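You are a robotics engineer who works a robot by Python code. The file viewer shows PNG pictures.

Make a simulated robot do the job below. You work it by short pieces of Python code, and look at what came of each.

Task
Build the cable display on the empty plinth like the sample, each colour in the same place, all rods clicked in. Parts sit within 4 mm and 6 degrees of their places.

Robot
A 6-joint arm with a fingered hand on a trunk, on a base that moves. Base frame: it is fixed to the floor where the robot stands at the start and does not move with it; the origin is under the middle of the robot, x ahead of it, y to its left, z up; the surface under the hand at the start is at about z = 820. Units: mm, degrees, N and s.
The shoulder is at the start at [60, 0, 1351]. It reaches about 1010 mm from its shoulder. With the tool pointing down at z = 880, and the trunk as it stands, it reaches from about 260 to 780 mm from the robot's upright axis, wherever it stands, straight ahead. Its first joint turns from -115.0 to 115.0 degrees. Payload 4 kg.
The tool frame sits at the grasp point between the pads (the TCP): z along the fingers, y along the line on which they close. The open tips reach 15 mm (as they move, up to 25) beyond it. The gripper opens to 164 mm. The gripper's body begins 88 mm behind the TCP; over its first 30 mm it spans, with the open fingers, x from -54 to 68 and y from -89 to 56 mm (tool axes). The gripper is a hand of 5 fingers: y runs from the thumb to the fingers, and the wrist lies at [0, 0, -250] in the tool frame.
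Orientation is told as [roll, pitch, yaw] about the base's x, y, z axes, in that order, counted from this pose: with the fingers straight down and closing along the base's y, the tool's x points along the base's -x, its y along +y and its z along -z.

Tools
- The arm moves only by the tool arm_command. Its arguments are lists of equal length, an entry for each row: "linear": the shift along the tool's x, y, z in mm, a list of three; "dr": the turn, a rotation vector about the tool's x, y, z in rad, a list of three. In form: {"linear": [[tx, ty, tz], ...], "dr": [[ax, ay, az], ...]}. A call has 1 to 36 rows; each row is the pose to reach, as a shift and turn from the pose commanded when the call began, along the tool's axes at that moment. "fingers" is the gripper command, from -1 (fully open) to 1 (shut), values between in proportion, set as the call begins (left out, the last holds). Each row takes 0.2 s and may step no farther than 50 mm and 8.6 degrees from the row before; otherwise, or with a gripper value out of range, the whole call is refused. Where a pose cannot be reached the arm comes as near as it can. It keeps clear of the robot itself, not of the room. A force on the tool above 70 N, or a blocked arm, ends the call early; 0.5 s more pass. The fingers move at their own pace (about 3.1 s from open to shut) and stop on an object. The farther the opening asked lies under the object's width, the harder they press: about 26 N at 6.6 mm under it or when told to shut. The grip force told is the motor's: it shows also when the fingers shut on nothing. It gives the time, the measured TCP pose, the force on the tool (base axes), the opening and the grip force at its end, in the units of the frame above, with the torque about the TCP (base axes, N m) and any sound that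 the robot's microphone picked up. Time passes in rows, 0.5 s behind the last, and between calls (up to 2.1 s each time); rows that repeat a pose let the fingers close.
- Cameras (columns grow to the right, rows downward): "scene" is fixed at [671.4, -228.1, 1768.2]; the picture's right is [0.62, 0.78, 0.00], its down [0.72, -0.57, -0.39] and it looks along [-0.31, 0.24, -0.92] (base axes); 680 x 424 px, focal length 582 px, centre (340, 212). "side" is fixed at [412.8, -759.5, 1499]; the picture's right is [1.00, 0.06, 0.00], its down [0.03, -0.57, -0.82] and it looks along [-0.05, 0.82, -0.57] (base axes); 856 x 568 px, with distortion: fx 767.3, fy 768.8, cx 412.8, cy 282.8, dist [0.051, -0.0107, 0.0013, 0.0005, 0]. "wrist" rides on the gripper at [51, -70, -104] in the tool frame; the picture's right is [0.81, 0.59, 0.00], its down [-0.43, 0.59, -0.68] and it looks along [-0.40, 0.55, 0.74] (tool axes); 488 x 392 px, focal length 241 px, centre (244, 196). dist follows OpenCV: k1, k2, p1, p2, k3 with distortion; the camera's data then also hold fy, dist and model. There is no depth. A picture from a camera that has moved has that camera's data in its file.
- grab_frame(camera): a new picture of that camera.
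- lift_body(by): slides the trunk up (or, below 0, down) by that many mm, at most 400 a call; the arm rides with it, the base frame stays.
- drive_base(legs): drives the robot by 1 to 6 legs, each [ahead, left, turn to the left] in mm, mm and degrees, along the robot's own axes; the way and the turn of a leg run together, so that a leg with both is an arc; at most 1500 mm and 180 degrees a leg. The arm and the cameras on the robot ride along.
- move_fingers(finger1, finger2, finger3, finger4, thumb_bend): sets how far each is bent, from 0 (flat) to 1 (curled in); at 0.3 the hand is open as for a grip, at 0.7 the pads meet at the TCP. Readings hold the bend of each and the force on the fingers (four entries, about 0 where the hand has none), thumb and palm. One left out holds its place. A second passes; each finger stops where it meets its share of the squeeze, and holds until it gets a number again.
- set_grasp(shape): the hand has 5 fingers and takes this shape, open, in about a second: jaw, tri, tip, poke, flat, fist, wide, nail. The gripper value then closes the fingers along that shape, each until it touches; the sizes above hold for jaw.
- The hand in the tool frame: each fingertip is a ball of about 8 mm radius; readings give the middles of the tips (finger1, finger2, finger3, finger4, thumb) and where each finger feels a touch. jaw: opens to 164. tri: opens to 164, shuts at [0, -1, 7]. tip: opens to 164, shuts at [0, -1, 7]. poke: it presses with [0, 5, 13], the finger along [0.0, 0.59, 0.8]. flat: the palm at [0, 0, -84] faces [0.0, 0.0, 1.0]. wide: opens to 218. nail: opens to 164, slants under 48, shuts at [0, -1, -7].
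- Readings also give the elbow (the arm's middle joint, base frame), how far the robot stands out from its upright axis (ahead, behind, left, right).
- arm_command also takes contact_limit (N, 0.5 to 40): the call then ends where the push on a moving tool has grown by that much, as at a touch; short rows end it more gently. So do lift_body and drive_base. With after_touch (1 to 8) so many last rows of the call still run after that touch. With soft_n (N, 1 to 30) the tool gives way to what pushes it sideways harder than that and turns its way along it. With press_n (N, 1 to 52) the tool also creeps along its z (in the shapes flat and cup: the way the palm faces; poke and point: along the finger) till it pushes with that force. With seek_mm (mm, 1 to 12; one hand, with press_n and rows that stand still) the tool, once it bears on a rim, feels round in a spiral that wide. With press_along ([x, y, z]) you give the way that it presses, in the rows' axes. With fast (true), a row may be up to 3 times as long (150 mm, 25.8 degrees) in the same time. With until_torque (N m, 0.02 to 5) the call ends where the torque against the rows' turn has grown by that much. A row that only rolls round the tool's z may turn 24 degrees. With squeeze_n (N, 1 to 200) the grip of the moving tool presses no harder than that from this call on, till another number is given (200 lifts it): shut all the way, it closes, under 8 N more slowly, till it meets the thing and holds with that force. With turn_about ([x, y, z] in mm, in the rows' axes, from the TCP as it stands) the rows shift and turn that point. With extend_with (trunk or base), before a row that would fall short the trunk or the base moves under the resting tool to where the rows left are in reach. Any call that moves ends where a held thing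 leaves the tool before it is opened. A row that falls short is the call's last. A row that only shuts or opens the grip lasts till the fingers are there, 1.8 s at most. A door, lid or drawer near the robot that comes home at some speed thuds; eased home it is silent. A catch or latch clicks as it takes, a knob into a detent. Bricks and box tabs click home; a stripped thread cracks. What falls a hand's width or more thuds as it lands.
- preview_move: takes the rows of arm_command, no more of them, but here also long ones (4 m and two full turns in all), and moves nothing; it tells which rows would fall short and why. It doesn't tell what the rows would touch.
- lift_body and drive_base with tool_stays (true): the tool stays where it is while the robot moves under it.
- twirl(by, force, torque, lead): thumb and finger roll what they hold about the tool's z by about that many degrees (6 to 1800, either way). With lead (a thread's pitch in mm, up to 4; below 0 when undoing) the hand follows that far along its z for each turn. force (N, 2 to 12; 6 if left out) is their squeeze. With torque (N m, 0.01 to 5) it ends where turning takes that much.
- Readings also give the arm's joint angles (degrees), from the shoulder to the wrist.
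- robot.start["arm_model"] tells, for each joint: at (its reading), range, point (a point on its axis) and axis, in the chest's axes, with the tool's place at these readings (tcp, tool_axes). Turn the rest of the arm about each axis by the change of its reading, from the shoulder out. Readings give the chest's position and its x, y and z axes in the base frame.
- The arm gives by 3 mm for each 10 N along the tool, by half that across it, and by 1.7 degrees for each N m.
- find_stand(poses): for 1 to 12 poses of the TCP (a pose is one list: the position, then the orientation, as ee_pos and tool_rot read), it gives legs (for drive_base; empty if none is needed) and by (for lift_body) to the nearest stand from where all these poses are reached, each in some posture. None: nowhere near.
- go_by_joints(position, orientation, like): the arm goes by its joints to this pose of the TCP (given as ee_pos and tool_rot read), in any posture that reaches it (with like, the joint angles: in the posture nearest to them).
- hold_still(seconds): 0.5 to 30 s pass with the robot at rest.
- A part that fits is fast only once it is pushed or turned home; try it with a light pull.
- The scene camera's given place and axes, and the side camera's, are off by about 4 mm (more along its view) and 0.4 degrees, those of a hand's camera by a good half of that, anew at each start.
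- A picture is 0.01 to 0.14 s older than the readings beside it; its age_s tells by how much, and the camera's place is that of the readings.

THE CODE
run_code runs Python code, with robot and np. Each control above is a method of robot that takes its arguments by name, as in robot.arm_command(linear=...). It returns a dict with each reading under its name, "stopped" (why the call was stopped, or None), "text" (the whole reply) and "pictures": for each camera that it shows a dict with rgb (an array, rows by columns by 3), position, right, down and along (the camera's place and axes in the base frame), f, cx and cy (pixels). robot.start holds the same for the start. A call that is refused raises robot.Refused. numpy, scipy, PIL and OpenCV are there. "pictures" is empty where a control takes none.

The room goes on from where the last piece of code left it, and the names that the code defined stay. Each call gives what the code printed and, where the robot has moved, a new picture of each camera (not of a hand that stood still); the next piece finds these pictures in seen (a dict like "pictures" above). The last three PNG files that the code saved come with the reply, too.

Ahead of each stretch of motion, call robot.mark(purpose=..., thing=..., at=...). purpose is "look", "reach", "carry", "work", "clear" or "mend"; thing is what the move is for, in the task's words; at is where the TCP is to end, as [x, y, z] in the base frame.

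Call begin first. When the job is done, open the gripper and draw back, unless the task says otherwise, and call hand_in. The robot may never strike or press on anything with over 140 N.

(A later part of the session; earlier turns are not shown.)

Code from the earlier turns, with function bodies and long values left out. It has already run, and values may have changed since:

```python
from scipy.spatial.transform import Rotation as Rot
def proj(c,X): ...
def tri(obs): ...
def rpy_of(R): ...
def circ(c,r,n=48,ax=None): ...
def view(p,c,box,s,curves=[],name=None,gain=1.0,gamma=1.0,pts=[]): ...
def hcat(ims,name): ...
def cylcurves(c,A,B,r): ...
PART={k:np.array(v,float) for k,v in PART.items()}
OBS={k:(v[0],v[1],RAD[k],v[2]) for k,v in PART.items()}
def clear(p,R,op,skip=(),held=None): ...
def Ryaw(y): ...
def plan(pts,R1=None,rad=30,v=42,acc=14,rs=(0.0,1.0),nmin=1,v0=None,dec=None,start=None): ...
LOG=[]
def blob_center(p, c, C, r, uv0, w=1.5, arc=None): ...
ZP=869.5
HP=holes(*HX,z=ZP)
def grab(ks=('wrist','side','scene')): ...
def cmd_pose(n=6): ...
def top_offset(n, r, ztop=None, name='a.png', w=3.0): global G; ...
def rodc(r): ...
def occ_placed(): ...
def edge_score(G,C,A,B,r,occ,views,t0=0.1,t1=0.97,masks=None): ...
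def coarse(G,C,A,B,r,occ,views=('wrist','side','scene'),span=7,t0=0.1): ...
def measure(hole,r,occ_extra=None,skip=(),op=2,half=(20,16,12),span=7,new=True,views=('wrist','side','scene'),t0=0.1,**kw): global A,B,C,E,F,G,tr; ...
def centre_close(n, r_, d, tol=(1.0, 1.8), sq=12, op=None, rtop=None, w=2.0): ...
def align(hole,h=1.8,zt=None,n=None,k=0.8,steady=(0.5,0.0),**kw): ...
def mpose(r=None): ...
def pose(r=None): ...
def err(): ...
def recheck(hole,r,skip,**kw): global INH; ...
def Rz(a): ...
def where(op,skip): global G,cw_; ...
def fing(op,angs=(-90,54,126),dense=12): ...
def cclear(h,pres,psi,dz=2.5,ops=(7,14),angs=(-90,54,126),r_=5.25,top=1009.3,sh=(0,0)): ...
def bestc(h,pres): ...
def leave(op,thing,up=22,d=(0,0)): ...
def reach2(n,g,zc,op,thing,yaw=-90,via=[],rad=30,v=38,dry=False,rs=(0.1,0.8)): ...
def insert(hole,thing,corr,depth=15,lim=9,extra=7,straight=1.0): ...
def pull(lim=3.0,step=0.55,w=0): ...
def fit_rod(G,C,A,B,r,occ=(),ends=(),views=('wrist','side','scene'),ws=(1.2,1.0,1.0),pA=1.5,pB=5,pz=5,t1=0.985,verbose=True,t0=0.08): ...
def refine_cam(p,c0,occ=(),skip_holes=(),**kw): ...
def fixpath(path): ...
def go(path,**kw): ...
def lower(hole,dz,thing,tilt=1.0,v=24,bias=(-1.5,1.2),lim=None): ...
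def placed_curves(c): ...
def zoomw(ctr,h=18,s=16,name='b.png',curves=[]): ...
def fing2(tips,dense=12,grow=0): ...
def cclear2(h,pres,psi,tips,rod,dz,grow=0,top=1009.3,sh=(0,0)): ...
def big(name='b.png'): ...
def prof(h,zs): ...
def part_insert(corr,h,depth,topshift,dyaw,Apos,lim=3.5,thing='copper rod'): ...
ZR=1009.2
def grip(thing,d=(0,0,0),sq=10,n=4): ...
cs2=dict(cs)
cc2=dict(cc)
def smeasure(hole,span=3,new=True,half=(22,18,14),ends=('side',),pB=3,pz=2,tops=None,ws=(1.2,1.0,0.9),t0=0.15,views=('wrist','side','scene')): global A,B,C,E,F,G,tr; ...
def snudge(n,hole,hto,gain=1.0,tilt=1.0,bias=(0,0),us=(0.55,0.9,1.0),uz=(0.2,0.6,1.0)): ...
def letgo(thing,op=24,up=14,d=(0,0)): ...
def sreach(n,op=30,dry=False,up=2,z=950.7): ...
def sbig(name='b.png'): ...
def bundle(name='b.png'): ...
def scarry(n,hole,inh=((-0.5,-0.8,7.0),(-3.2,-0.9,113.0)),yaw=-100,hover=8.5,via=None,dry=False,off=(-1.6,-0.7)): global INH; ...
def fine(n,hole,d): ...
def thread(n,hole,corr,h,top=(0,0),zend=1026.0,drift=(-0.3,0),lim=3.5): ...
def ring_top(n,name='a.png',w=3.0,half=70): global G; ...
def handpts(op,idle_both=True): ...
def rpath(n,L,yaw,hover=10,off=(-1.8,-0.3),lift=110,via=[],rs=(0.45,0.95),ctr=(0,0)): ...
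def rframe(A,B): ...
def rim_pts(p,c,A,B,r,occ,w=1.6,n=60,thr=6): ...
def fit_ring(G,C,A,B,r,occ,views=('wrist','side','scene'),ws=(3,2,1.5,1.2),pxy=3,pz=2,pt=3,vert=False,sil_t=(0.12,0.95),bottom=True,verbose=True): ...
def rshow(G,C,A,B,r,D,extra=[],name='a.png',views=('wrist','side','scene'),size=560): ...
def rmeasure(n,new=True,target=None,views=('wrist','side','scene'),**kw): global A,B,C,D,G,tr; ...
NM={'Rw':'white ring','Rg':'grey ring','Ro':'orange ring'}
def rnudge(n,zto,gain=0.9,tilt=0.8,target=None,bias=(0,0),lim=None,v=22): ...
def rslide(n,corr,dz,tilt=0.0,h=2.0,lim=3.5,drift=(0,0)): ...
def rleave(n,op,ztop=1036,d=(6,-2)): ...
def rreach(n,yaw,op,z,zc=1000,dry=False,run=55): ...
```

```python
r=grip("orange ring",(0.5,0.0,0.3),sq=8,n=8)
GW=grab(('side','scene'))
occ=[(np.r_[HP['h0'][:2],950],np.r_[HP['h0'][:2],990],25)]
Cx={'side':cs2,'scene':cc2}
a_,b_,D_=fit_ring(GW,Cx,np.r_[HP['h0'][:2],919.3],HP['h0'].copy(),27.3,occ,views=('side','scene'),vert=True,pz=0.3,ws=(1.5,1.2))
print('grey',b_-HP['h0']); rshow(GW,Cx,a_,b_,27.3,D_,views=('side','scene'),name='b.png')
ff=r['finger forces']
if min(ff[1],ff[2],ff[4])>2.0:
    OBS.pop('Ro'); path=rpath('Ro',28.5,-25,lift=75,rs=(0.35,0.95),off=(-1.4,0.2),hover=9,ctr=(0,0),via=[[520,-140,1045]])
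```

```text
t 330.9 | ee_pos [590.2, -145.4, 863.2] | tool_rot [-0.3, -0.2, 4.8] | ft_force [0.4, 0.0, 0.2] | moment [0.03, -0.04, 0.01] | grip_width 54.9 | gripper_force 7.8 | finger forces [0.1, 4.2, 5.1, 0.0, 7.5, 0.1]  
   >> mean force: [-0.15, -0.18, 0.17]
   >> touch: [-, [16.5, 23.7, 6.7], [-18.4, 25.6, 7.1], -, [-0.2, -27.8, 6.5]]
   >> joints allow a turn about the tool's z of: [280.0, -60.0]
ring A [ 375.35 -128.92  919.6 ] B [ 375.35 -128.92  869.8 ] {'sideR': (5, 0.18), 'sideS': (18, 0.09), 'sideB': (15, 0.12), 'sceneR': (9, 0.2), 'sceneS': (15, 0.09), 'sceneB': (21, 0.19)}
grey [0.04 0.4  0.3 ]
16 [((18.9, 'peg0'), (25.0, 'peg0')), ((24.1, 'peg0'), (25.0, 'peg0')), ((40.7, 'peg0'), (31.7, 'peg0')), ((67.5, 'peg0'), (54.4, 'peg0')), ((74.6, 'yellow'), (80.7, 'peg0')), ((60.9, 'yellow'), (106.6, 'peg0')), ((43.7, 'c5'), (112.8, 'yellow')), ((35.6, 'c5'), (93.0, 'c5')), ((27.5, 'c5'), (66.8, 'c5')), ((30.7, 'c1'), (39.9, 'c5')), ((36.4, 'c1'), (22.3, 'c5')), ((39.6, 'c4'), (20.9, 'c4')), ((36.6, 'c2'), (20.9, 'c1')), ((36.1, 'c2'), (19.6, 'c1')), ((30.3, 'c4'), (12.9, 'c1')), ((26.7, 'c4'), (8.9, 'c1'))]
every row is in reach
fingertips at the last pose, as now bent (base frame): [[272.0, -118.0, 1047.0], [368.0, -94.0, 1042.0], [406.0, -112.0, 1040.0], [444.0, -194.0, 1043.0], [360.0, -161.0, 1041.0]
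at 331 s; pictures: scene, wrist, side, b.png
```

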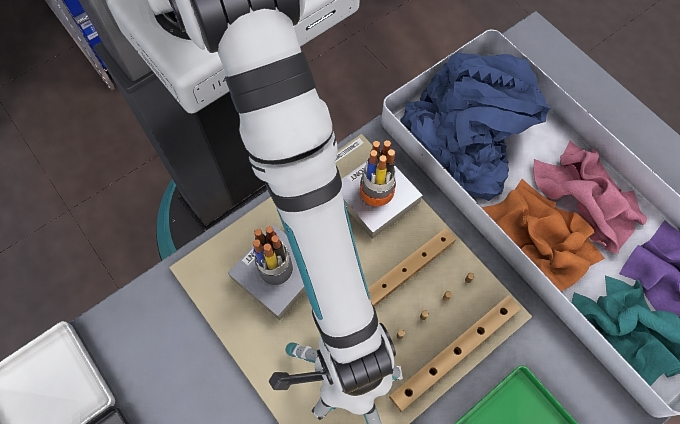

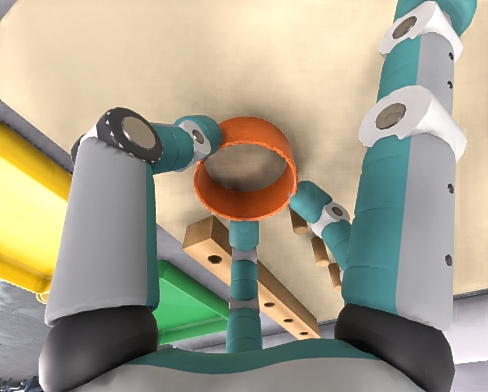

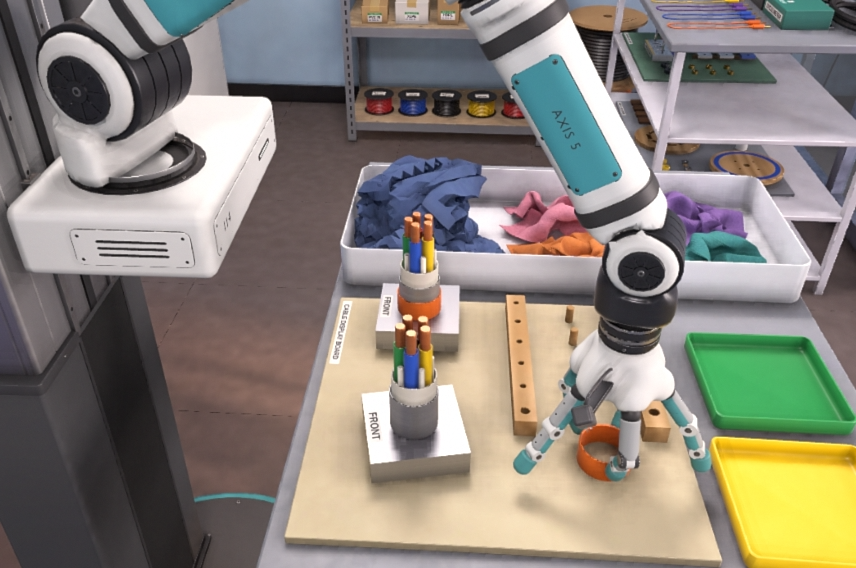

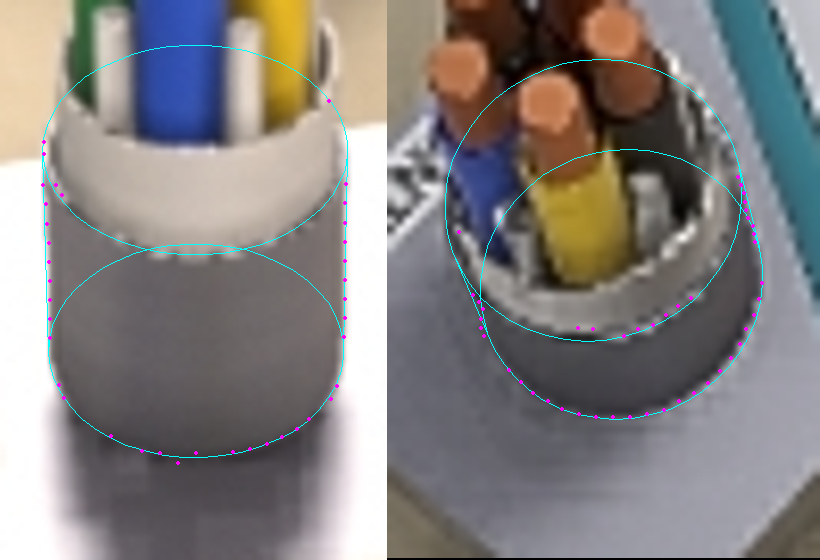

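```python
TG=HP['h0']+[0.05,0.3,0]
robot.mark(purpose="carry",thing="orange ring",at=path[-1][0].round(1).tolist())
r=go(path); err()
for H_ in (30,27,28.5):
    INH=(np.array([-0.5,0.6,-0.8]),np.array([-0.5,0.6,H_-0.8]))
    rmeasure('Ro',new=(H_==30),target=TG,pt=1.0)
```

```text
end error [ 0.5  -0.72  0.69]
t 334.3 | ee_pos [373.1, -129.3, 1048.3] | tool_rot [0.3, 0.5, -24.9] | ft_force [0.6, -0.3, 0.5] | moment [0.0, -0.01, 0.02] | grip_width 54.9 | gripper_force 7.9 | finger forces [0.0, 4.1, 5.1, 0.1, 7.6, 0.1]  
   >> touch: [-, [17.8, 24.9, 5.7], [-18.1, 24.8, 7.2], -, [-0.1, -28.7, 5.5]]
   >> joints allow a turn about the tool's z of: [260.0, -80.0]
cmd [ 373.99 -129.28 1046.79] meas-cmd [-0.89 -0.02  1.51]
coarse cam [ 0.2 -0.5 -2.5] cam fix [ 0.02 -0.13  0.37  0.    0.01 -0.01] n 63 med 0.16
ring A [ 374.01 -128.8  1046.62] B [ 374.04 -127.61 1016.65] {'wristR': (23, 0.25), 'wristS': (5, 0.18), 'wristB': (14, 0.08), 'sideR': (25, 0.17), 'sideS': (5, 0.02), 'sideB': (8, 0.55), 'sceneR': (11, 0.28), 'sceneS': (3, 0.18), 'sceneB': (10, 0.62)}
in hand [-1.    1.41  0.85] [-0.73  2.37 30.83] tcp [ 372.51 -129.66 1047.47] [  0.25   0.36 -24.78]
end-target [ -1.32   1.42 147.15] lean [-0.07 -2.27]
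coarse cam [ 0.2 -0.5 -2.5] cam fix [ 0.02 -0.13  0.37  0.    0.01 -0.01] n 63 med 0.16
ring A [ 373.62 -129.21 1046.58] B [ 373.04 -128.69 1019.59] {'wristR': (27, 0.21), 'wristS': (6, 0.2), 'wristB': (15, 0.15), 'sideR': (21, 0.21), 'sideS': (5, 0.32), 'sideB': (14, 0.4), 'sceneR': (12, 0.25), 'sceneS': (4, 0.25), 'sceneB': (11, 0.48)}
in hand [-0.83  0.87  0.89] [-0.25  0.98 27.89] tcp [ 372.51 -129.66 1047.47] [  0.25   0.36 -24.78]
end-target [ -2.32   0.33 150.09] lean [ 1.22 -1.1 ]
coarse cam [ 0.2 -0.5 -2.5] cam fix [ 0.02 -0.13  0.37  0.    0.01 -0.01] n 63 med 0.16
ring A [ 373.86 -128.93 1046.37] B [ 373.53 -128.28 1017.88] {'wristR': (27, 0.19), 'wristS': (6, 0.17), 'wristB': (15, 0.08), 'sideR': (23, 0.25), 'sideS': (5, 0.16), 'sideB': (7, 0.65), 'sceneR': (12, 0.23), 'sceneS': (4, 0.14), 'sceneB': (12, 0.22)}
in hand [-0.92  1.23  1.1 ] [-0.53  1.56 29.59] tcp [ 372.51 -129.66 1047.47] [  0.25   0.36 -24.78]
end-target [ -1.83   0.75 148.38] lean [ 0.65 -1.31]
at 334 s; pictures: scene, wrist, side, a.png
```

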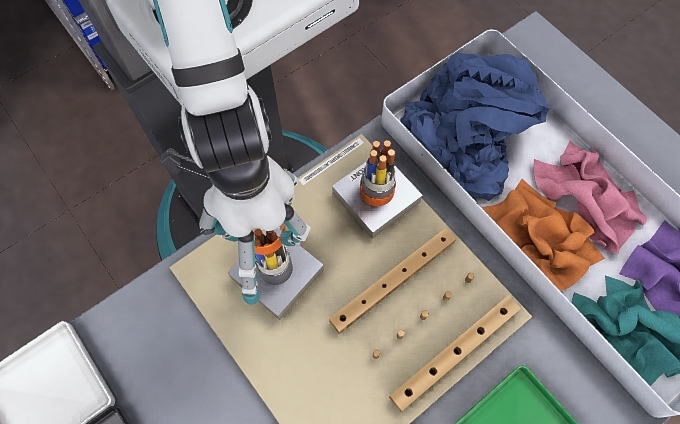

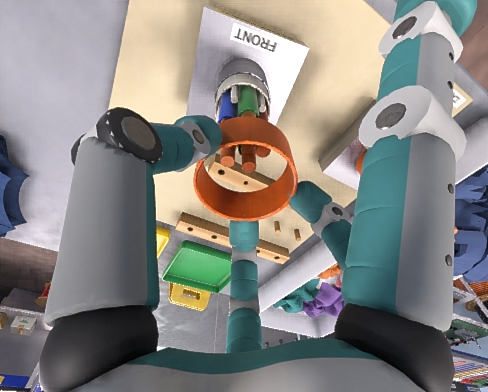

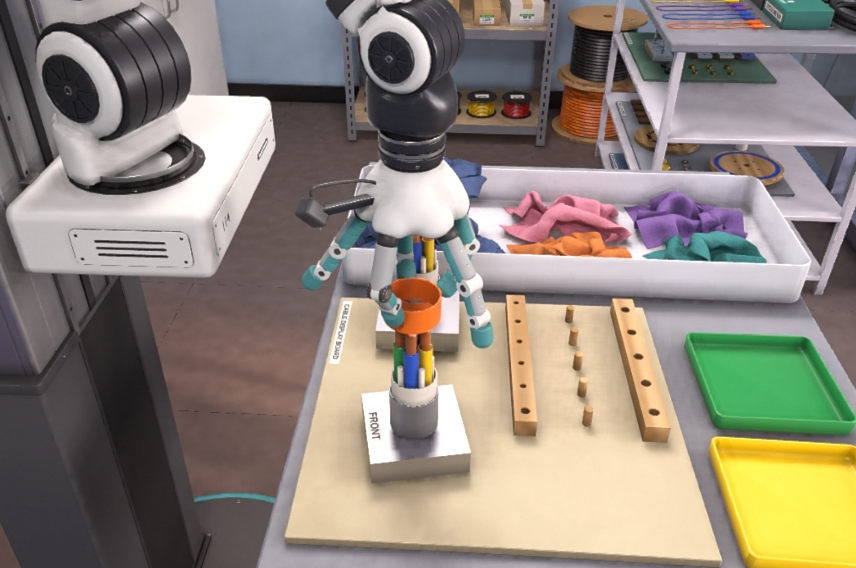

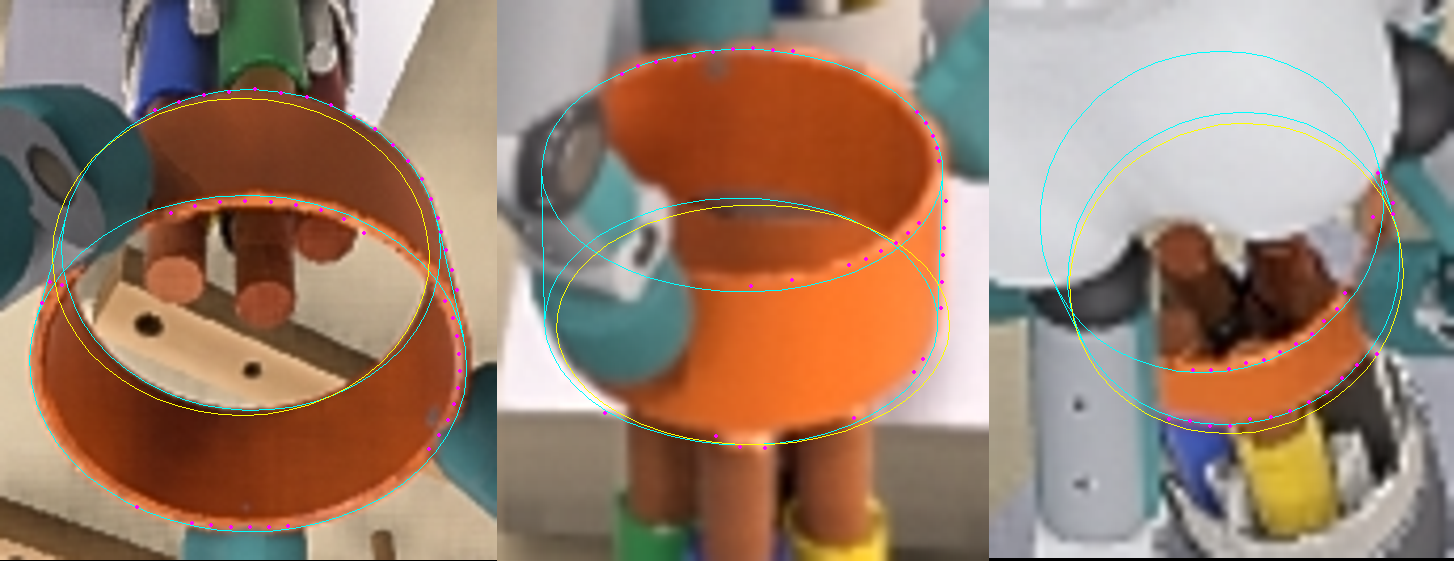

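```python
Rp=Rot.from_euler('xyz',[-0.3,-0.2,4.8],degrees=True).as_matrix()@Ryaw(0)
print(rpy_of(Rp))
axh=Rp.T@np.array([0,0,-1.]); print(axh)
a0=np.array([-0.8,1.0,0.3]); INH=(a0,a0+27.8*axh)
rmeasure('Ro',new=False,target=TG,vert=True)
r=rnudge('Ro',924.5,gain=0.9,tilt=0.9,target=TG,bias=(-0.3,0),v=20)
rmeasure('Ro',target=TG,vert=True)
```

```text
[-0.3 -0.2  4.8]
[0.   0.01 1.  ]
coarse cam [ 0.2 -0.5 -2.5] cam fix [ 0.02 -0.13  0.37  0.    0.01 -0.01] n 63 med 0.16
ring A [ 373.59 -128.7  1046.38] B [ 373.45 -128.34 1018.58] {'wristR': (26, 0.16), 'wristS': (7, 0.15), 'wristB': (15, 0.1), 'sideR': (22, 0.23), 'sideS': (5, 0.22), 'sideB': (14, 0.77), 'sceneR': (12, 0.47), 'sceneS': (4, 0.2), 'sceneB': (10, 0.16)}
in hand [-0.58  1.32  1.09] [-0.49  1.47 28.89] tcp [ 372.51 -129.66 1047.47] [  0.25   0.36 -24.78]
end-target [ -1.91   0.68 149.08] lean [ 0.27 -0.74]
t 336.4 | ee_pos [376.4, -129.7, 953.9] | tool_rot [-0.4, 0.0, -25.1] | ft_force [-0.1, 0.9, 0.1] | moment [-0.05, 0.02, -0.03] | grip_width 54.9 | gripper_force 8.0 | finger forces [0.0, 4.2, 5.2, 0.0, 7.7, 0.0]  
   >> touch: [-, [17.4, 24.4, 5.8], [-18.7, 25.1, 6.6], -, [-0.2, -28.7, 6.0]]
   >> joints allow a turn about the tool's z of: [260.0, -80.0]
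cmd [ 375.6  -130.03  952.68] meas-cmd [0.8  0.33 1.22]
coarse cam [-0.5  0.2 -1. ] cam fix [-0.   -0.17 -0.23  0.    0.04 -0.04] n 56 med 0.12
ring A [ 377.66 -129.53  952.48] B [ 377.59 -129.53  924.68] {'wristR': (15, 0.11), 'wristS': (7, 0.05), 'wristB': (11, 0.37), 'sideR': (13, 0.48), 'sideS': (4, 0.06), 'sideB': (14, 0.33), 'sceneR': (7, 0.22), 'sceneS': (2, 0.23), 'sceneB': (10, 0.19)}
in hand [-0.26  0.99  1.  ] [-0.16  1.13 28.8 ] tcp [ 377.01 -130.31  953.48] [ -0.36  -0.06 -25.11]
end-target [ 2.23 -0.51 55.18] lean [ 0.15 -0.01]
at 336 s; pictures: scene, wrist, side, a.png
```

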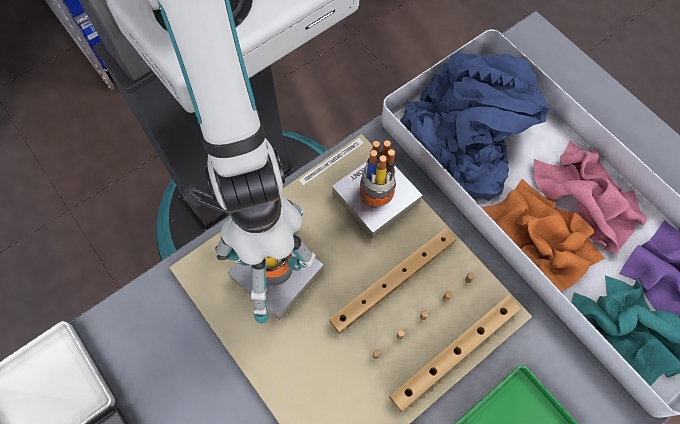

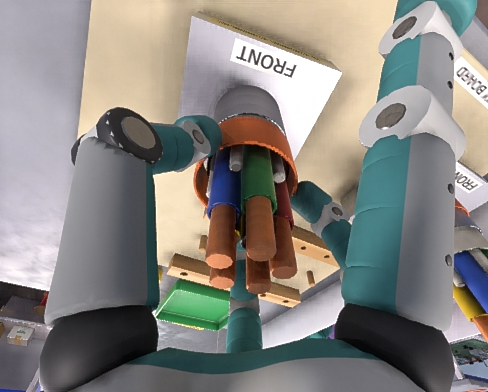

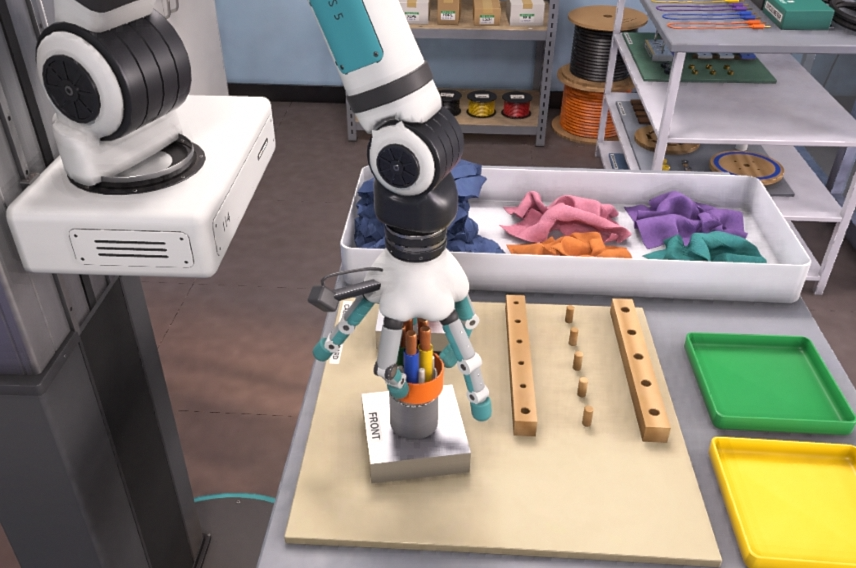

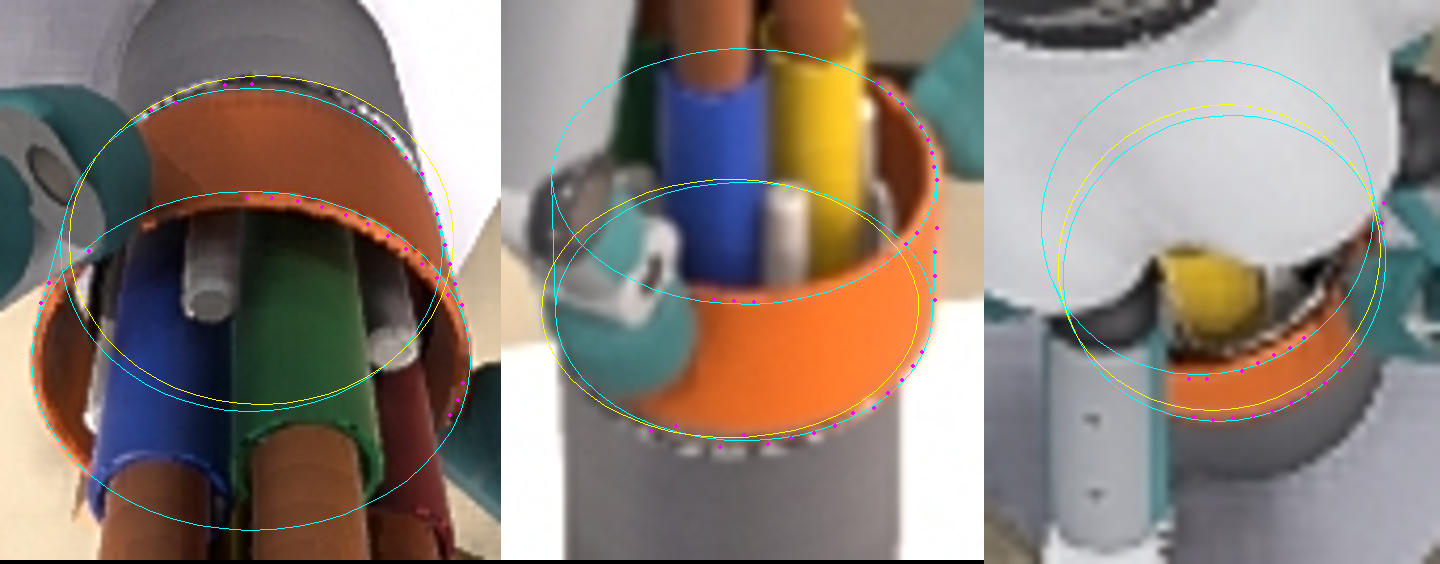

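```python
p,R=pose(); d=np.array([-1.8,0.3,-2.0]); robot.mark(purpose="carry",thing="orange ring",at=(p+d).round(1).tolist())
r=go([(p+d*[0.8,0.8,0.4],R),(p+d,R)])
rmeasure('Ro',target=TG,vert=True)
```

```text
t 337.1 | ee_pos [373.6, -131.3, 951.0] | tool_rot [-0.4, 0.0, -25.1] | ft_force [-0.3, 0.2, 0.1] | moment [0.01, 0.0, -0.01] | grip_width 54.9 | gripper_force 7.9 | finger forces [0.1, 4.2, 5.1, 0.0, 7.7, 0.1]  
   >> touch: [-, [17.7, 25.5, 5.8], [-17.5, 24.9, 6.3], -, [0.2, -29.1, 6.5]]
   >> joints allow a turn about the tool's z of: [260.0, -80.0]
coarse cam [ 0.9  0.2 -1. ] cam fix [-0.03  0.28 -0.65  0.02  0.03 -0.09] n 54 med 0.12
ring A [ 375.41 -129.37  950.11] B [ 375.32 -129.35  922.31] {'wristR': (16, 0.14), 'wristS': (7, 0.04), 'wristB': (15, 0.15), 'sideR': (10, 0.27), 'sideS': (5, 0.08), 'sideB': (15, 0.26), 'sceneR': (9, 0.12), 'sceneS': (3, 0.26), 'sceneB': (11, 0.2)}
in hand [-0.37  1.28  0.91] [-0.27  1.43 28.71] tcp [ 374.53 -130.37  951.03] [ -0.35  -0.01 -25.16]
end-target [-0.05 -0.33 52.81] lean [ 0.19 -0.04]
at 337 s; pictures: scene, wrist, side, a.png
```

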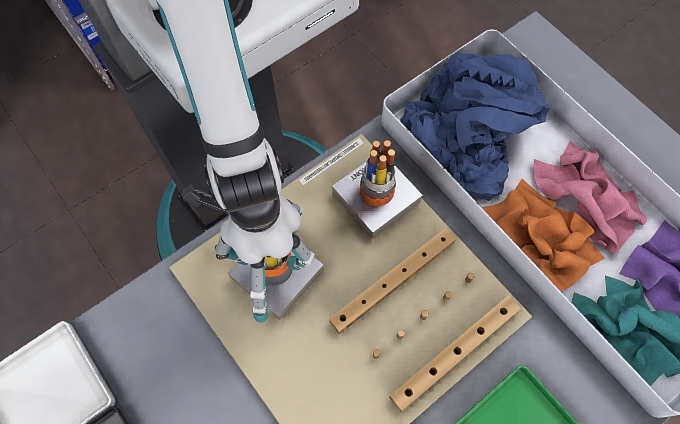

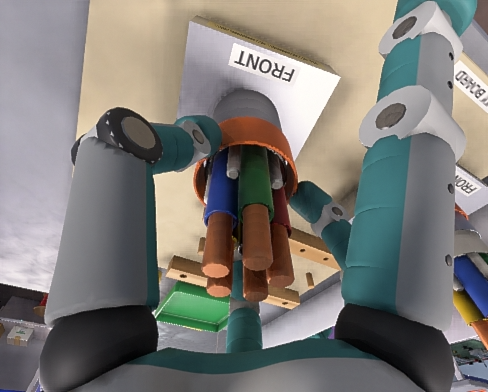

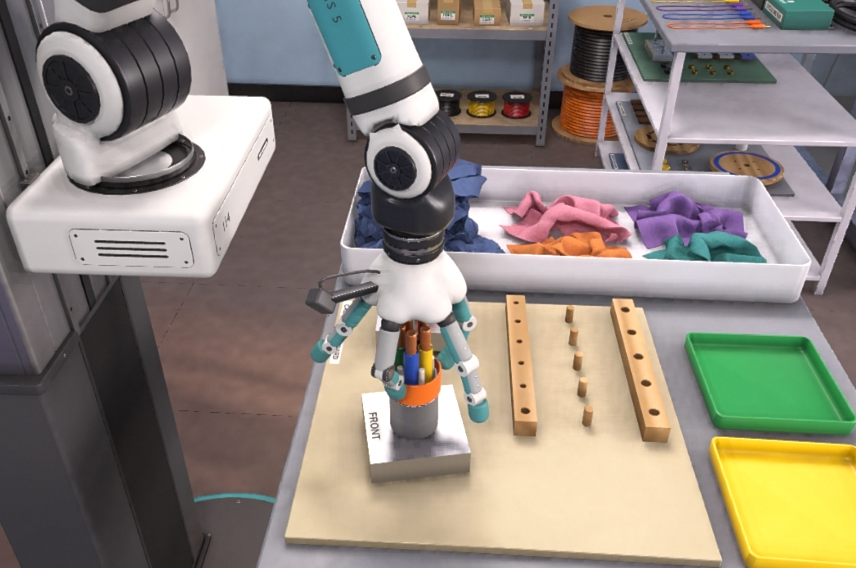

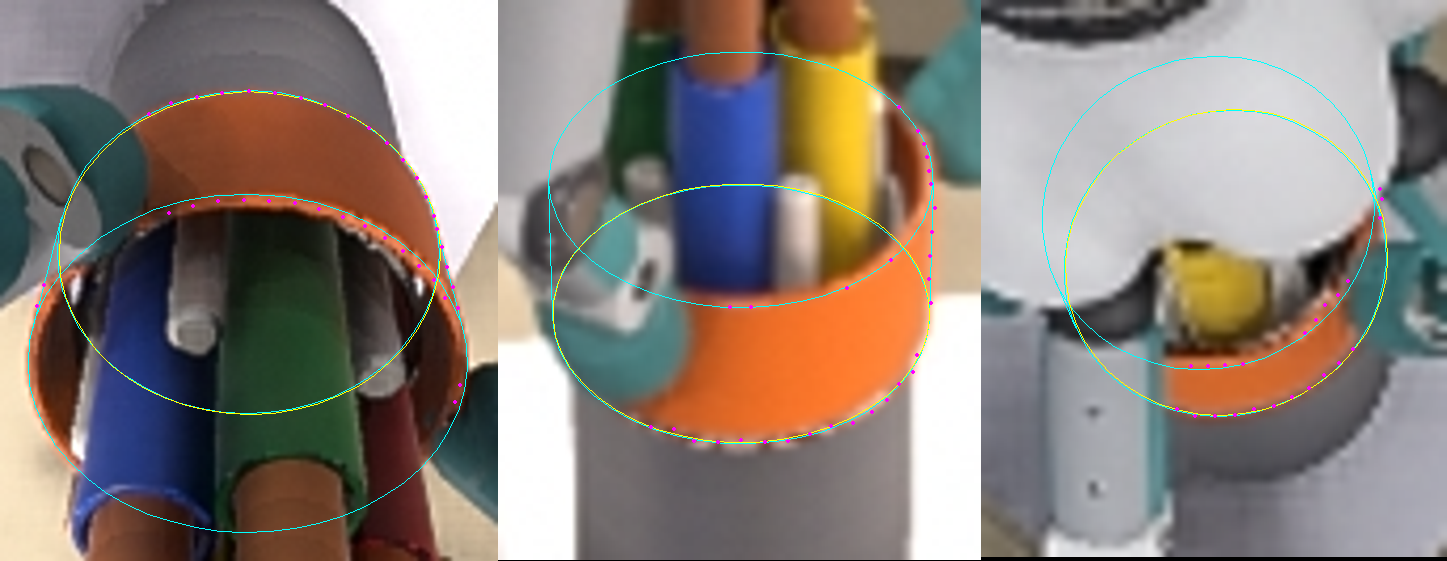

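```python
r=rslide('Ro',(0.0,0.2),22.5,h=2.8,lim=4.0)
rmeasure('Ro',target=TG,vert=True)
```

```text
t 339.0 | ee_pos [373.9, -130.0, 927.5] | tool_rot [-0.4, 0.0, -25.1] | ft_force [0.2, 0.0, 0.5] | moment [0.01, -0.04, 0.0] | grip_width 55.6 | gripper_force 7.9 | finger forces [0.0, 4.4, 5.3, 0.0, 7.5, 0.1]  
   >> touch: [-, [16.7, 24.8, 5.9], [-19.1, 23.1, 6.7], -, [0.2, -29.0, 5.3]]
   >> joints allow a turn about the tool's z of: [260.0, -80.0]
went 22.4 of 22.5
coarse cam [ 0.2 -1.2  0.5] cam fix [ 0.09  0.06  0.14  0.03 -0.   -0.  ] n 42 med 0.1
ring A [ 374.51 -129.74  928.38] B [ 374.45 -129.72  900.58] {'wristR': (17, 0.11), 'wristS': (7, 0.09), 'wristB': (15, 0.16), 'sideR': (5, 0.3), 'sideS': (5, 0.09), 'sideB': (16, 0.08), 'sceneR': (5, 0.26), 'sceneS': (2, 0.19), 'sceneB': (11, 0.18)}
in hand [-0.69  1.38  1.63] [-0.59  1.52 29.43] tcp [ 373.3  -130.68  930.02] [ -0.33  -0.09 -25.13]
end-target [-0.91 -0.7  31.08] lean [ 0.11 -0.02]
at 339 s; pictures: scene, wrist, side, a.png
```

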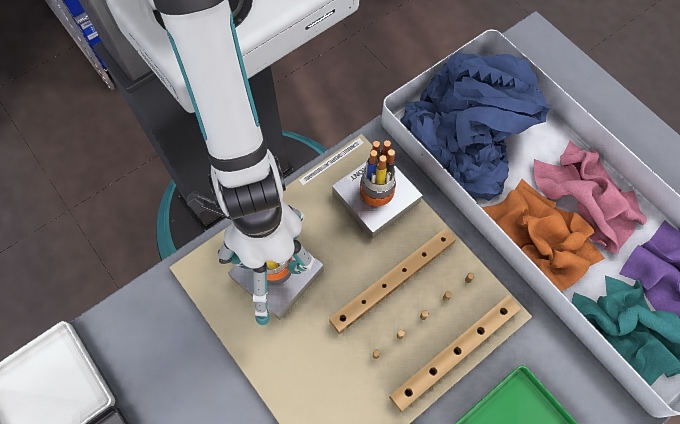

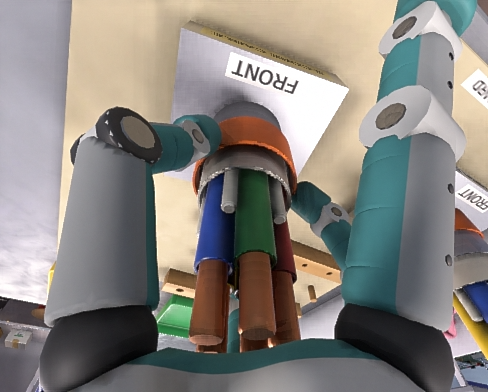

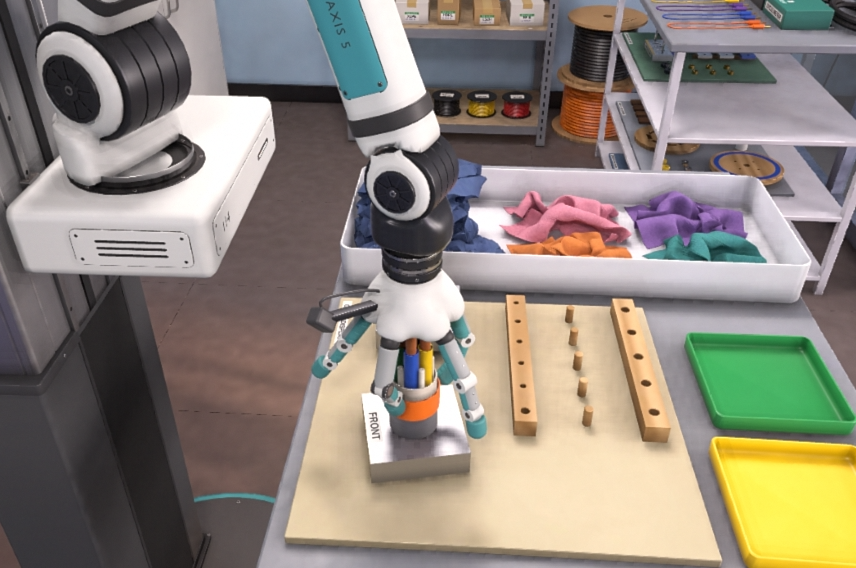

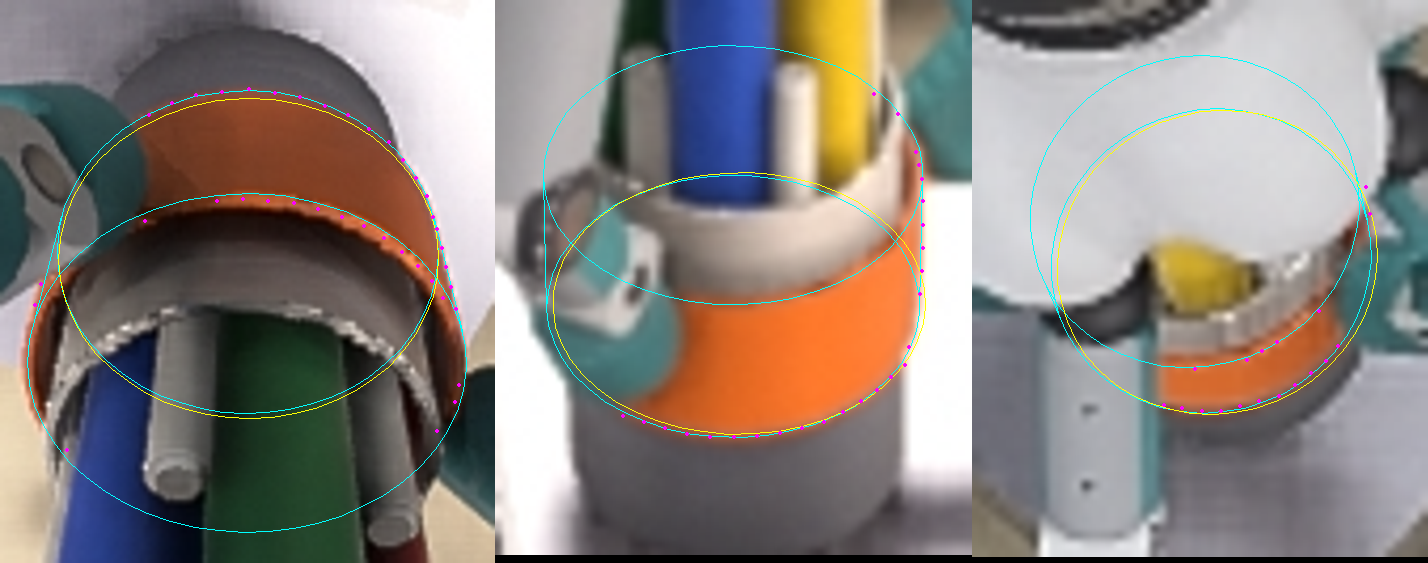

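```python
r=letgo("orange ring",op=80,up=10)
G=grab(); u,v=proj(cs2,np.r_[HP['h0'][:2],905])
cu=cylcurves(cs2,np.r_[HP['h0'][:2],ZP+28],HP['h0'],29.6)
hcat([view(G['side'],cs2,(u-50,v-50,u+50,v+50),6,cu),view(G['side'],cs2,(u-50,v-50,u+50,v+50),6)],'b.png')
```

```text
t 341.1 | ee_pos [373.7, -131.3, 938.7] | tool_rot [-0.4, 0.0, -25.1] | ft_force [-0.4, 0.3, 0.7] | moment [0.02, 0.01, 0.05] | grip_width 78.8 | gripper_force 0.0 | finger forces [0.0, 0.0, 0.0, 0.0, 0.0, 0.1]  
   >> joints allow a turn about the tool's z of: [260.0, -80.0]
at 341 s; pictures: scene, wrist, side, b.png
```

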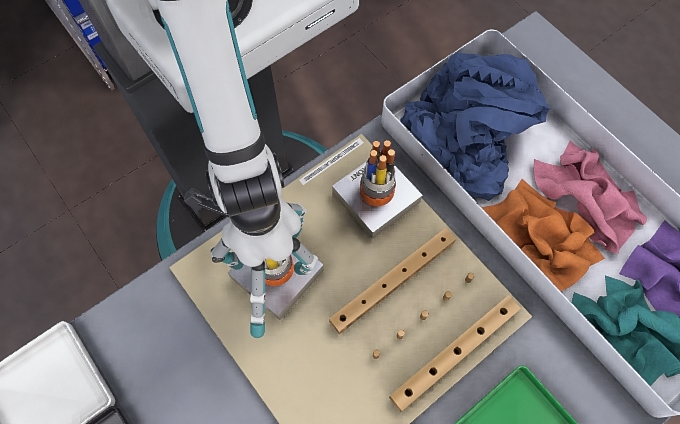

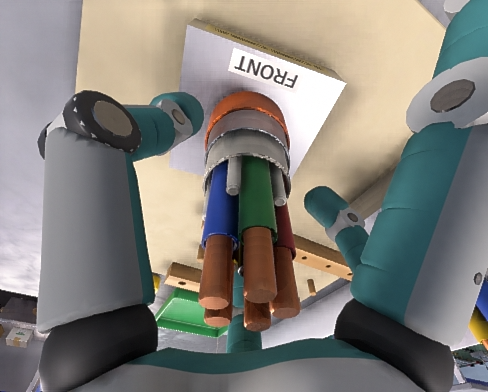

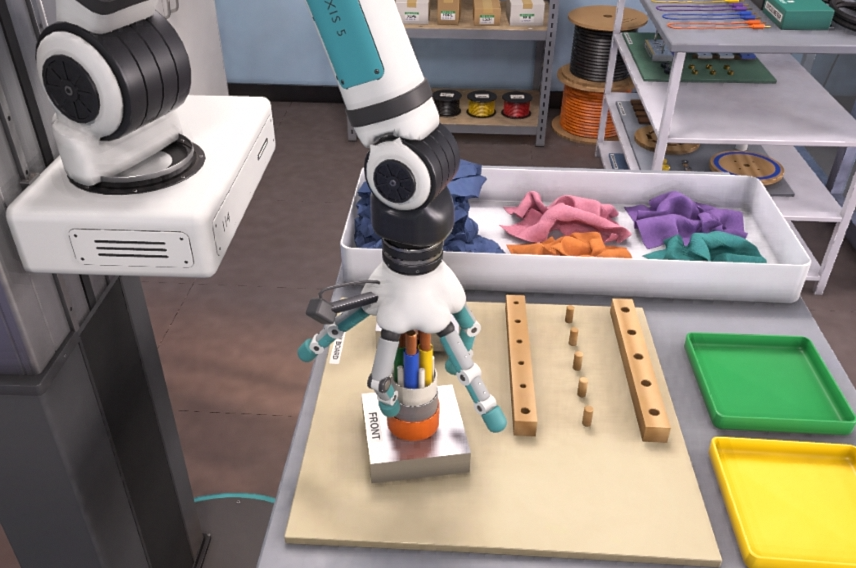

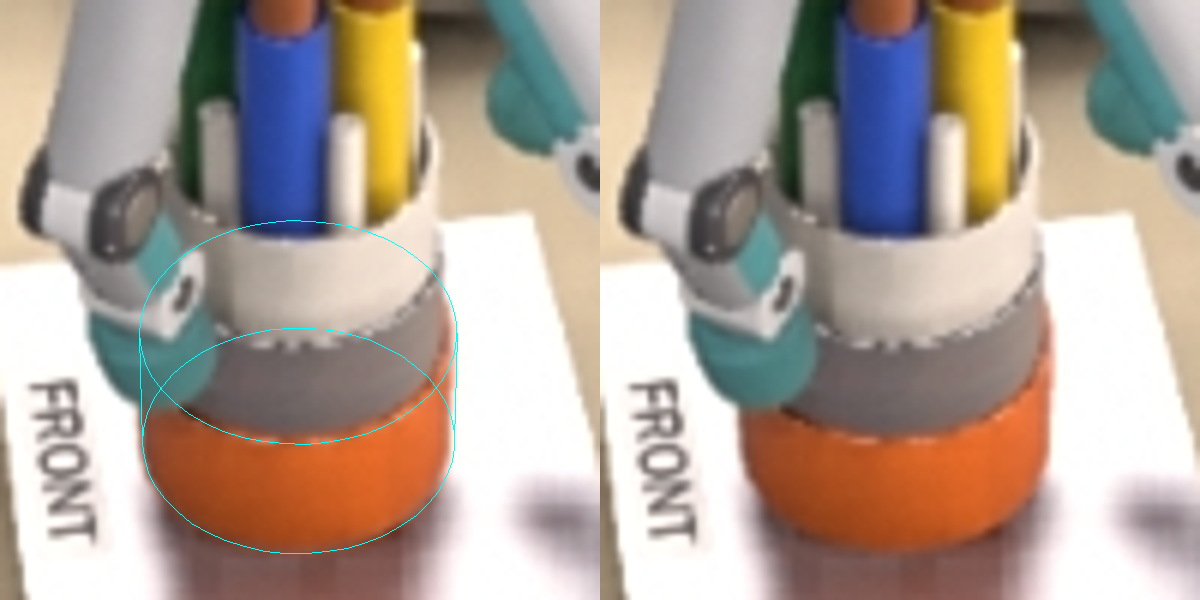

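```python
OBS['Ro']=(HP['h0'][0],HP['h0'][1],29.6,898.0)
p,R=pose(); g=np.array([515,-250,1100.])
path=plan([[p[0]+1,p[1]+1,1075],g],rad=[42],v=34,acc=10,dec=7)
cl=[clear(a,b,79) for a,b in path]; print(cl)
if min(c[0] for c in cl)>5:
    robot.mark(purpose="clear",thing="cable display",at=g.tolist())
    r=go(path)
    G=grab(); S=np.array([370.4,88.1])
    def model(c0,rot):
        cu=[circ(np.r_[c0,ZP+70.3],25.2),circ(np.r_[c0,ZP+50],27.3),circ(np.r_[c0,ZP+28],29.6),circ(np.r_[c0,ZP],29.6)]
        for k in range(5):
            a=np.radians(rot+180-72*k); q=c0+13.89*np.array([np.cos(a),np.sin(a)]); cu+=[circ(np.r_[q,ZR],5.25),circ(np.r_[q,ZP+115.5],7.6)]
            a=np.radians(rot+144-72*k); q=c0+19.33*np.array([np.cos(a),np.sin(a)]); cu+=[circ(np.r_[q,963],3)]
        return cu
    ims=[];ims2=[]
    for c0,rot in ((HP['h0'][:2],11.4),(S,-8)):
        u,v=proj(cs2,np.r_[c0,935]); ims.append(view(G['side'],cs2,(u-60,v-75,u+60,v+85),5))
        u,v=proj(cc2,np.r_[c0,915]); ims2.append(view(G['scene'],cc2,(u-50,v-50,u+50,v+50),6.5))
    hcat(ims,'a.png'); hcat(ims2,'b.png')
```

```text
[(12.3, 'Rw'), (16.9, 'w5'), (17.4, 'black'), (20.5, 'c4'), (38.2, 'c3'), (53.2, 'c4'), (60.6, 'c4'), (70.5, 'c2'), (81.4, 'c2'), (96.0, 'c2'), (109.0, 'c2'), (118.2, 'c2'), (122.4, 'c2')]
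end error [-0.59  0.47  0.78]
t 344.3 | ee_pos [516.1, -248.6, 1101.8] | tool_rot [-0.4, 0.1, -25.1] | ft_force [0.1, 0.3, 0.6] | moment [0.01, 0.0, 0.02] | grip_width 78.9 | gripper_force 0.0 | finger forces [0.1, 0.0, 0.1, 0.0, 0.1, 0.0]  
   >> joints allow a turn about the tool's z of: [260.0, -80.0]
at 344 s; pictures: scene, wrist, side, a.png, b.png
```

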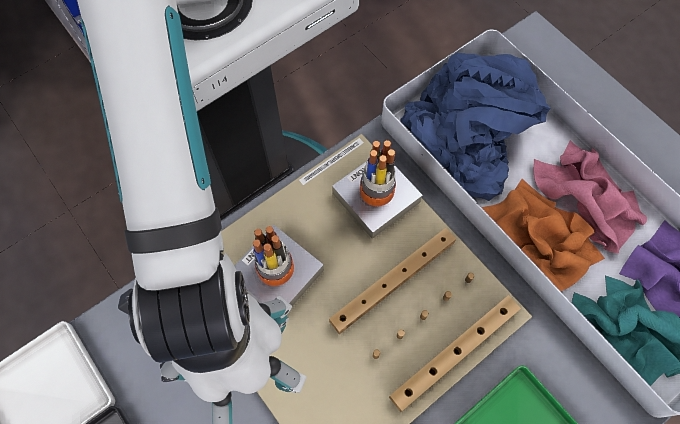

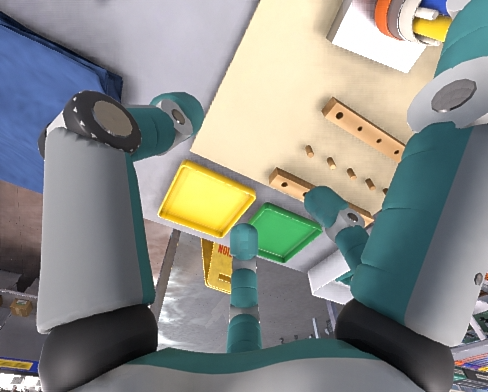

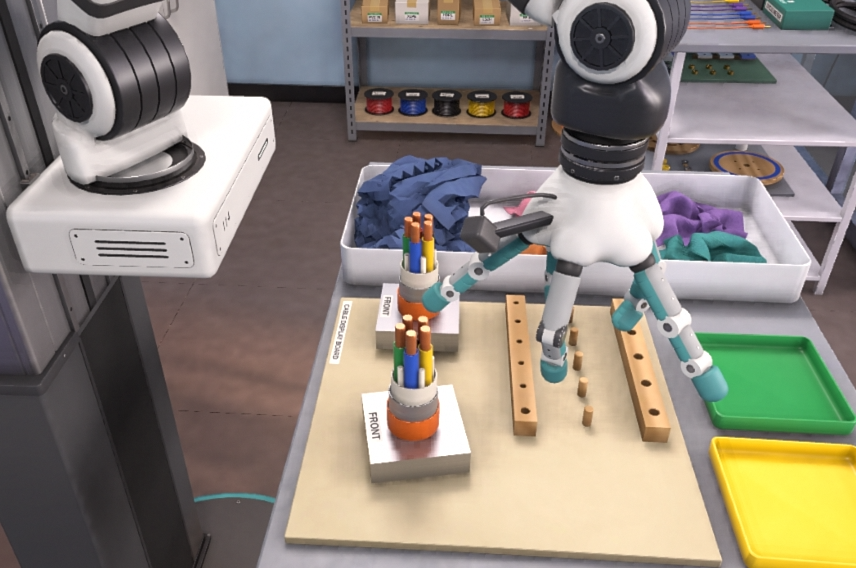

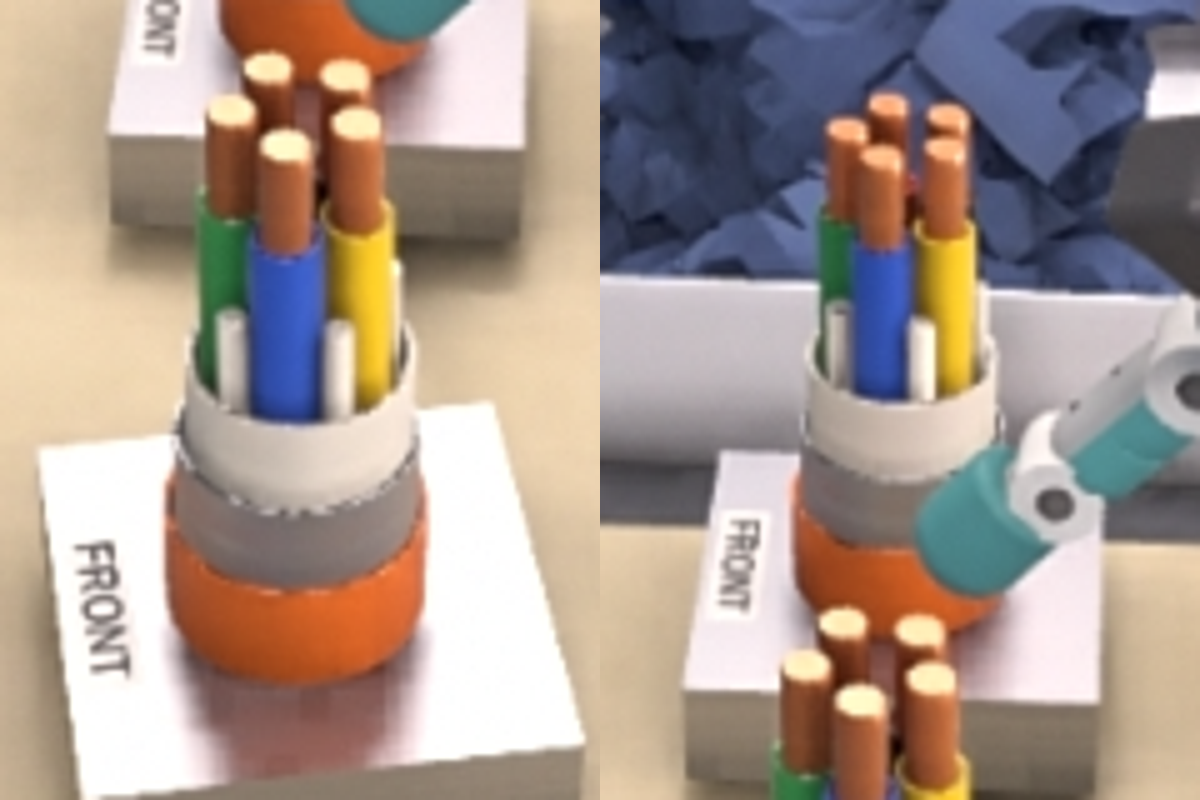

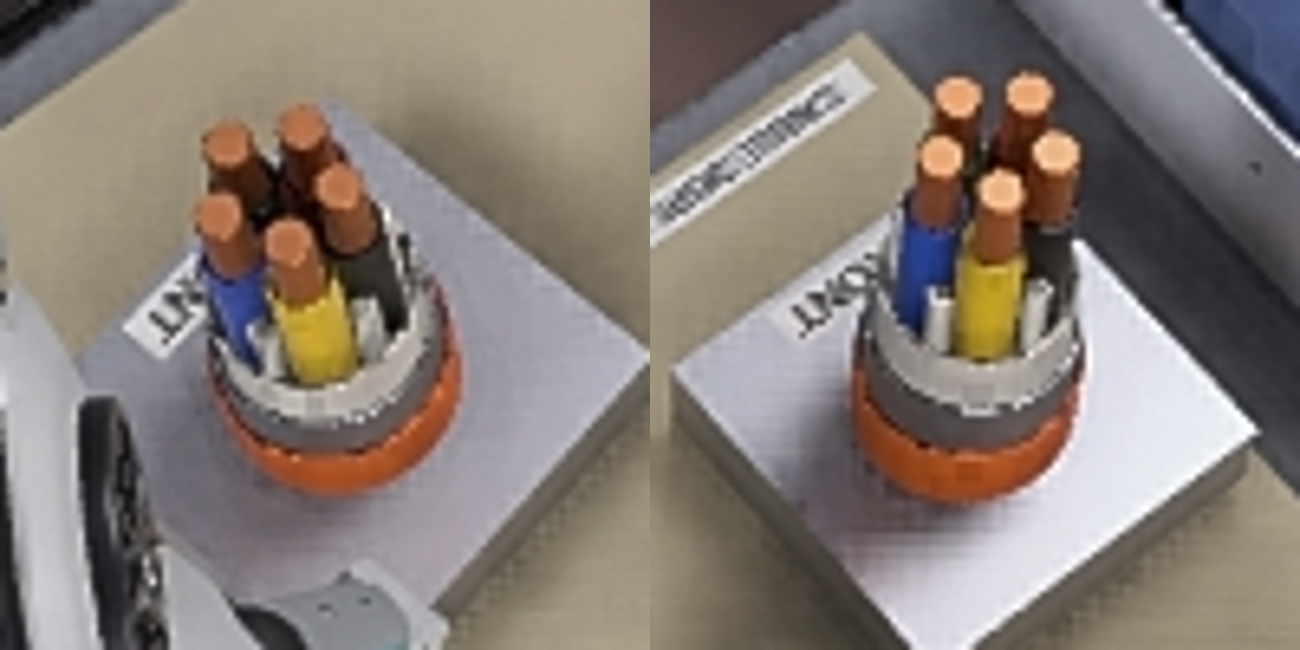

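```python
print([(r_['t'],r_['heard']) for r_ in LOG if r_.get('heard')])
print('max force',max((round(float(np.linalg.norm(r_['ft_force'])),1),r_['t']) for r_ in LOG))
Q=[]
for k in range(5):
    a=np.radians(-2+180-72*k); X=np.r_[S+13.89*np.array([np.cos(a),np.sin(a)]),ZR]; ob=[]
    for kk,c in (('side',cs2),('scene',cc2)):
        uv,rr=blob_center(G[kk],c,X,5.2,proj(c,X),w=2.0); ob.append((c,uv))
    Q.append(tri(ob))
Q=np.array(Q); print(Q); S2=Q.mean(0)[:2]
rot=np.mean([((np.degrees(np.arctan2(q[1]-S2[1],q[0]-S2[0]))-180+72*k+180)%360)-180 for k,q in enumerate(Q)]); print(S2,rot)
ims=[]
for c0,ro,P in ((HP['h0'][:2],11.4,G),(S2,rot,GW)):
    u,v=proj(cs2,np.r_[c0,935]); ims.append(view(P['side'],cs2,(u-42,v-72,u+42,v+68),6.5,model(c0,ro)))
hcat(ims,'a.png')
```

```text
[(19.0, 'snap'), (32.1, 'snap'), (48.1, 'snap'), (63.3, 'snap'), (77.3, 'snap'), (94.3, 'snap'), (114.6, 'snap'), (116.8, 'pop'), (124.3, 'snap'), (140.3, 'snap'), (157.1, 'snap'), (177.9, 'snap'), (201.2, 'snap')]
max force (4.6, 32.1)
[[ 356.7    88.1  1009.35]
 [ 366.31  101.32 1009.28]
 [ 381.95   96.03 1009.34]
 [ 381.86   79.89 1009.28]
 [ 366.3    75.08 1009.17]]
[370.63  88.08] -0.30158209849533363
at 344 s; pictures: a.png
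```

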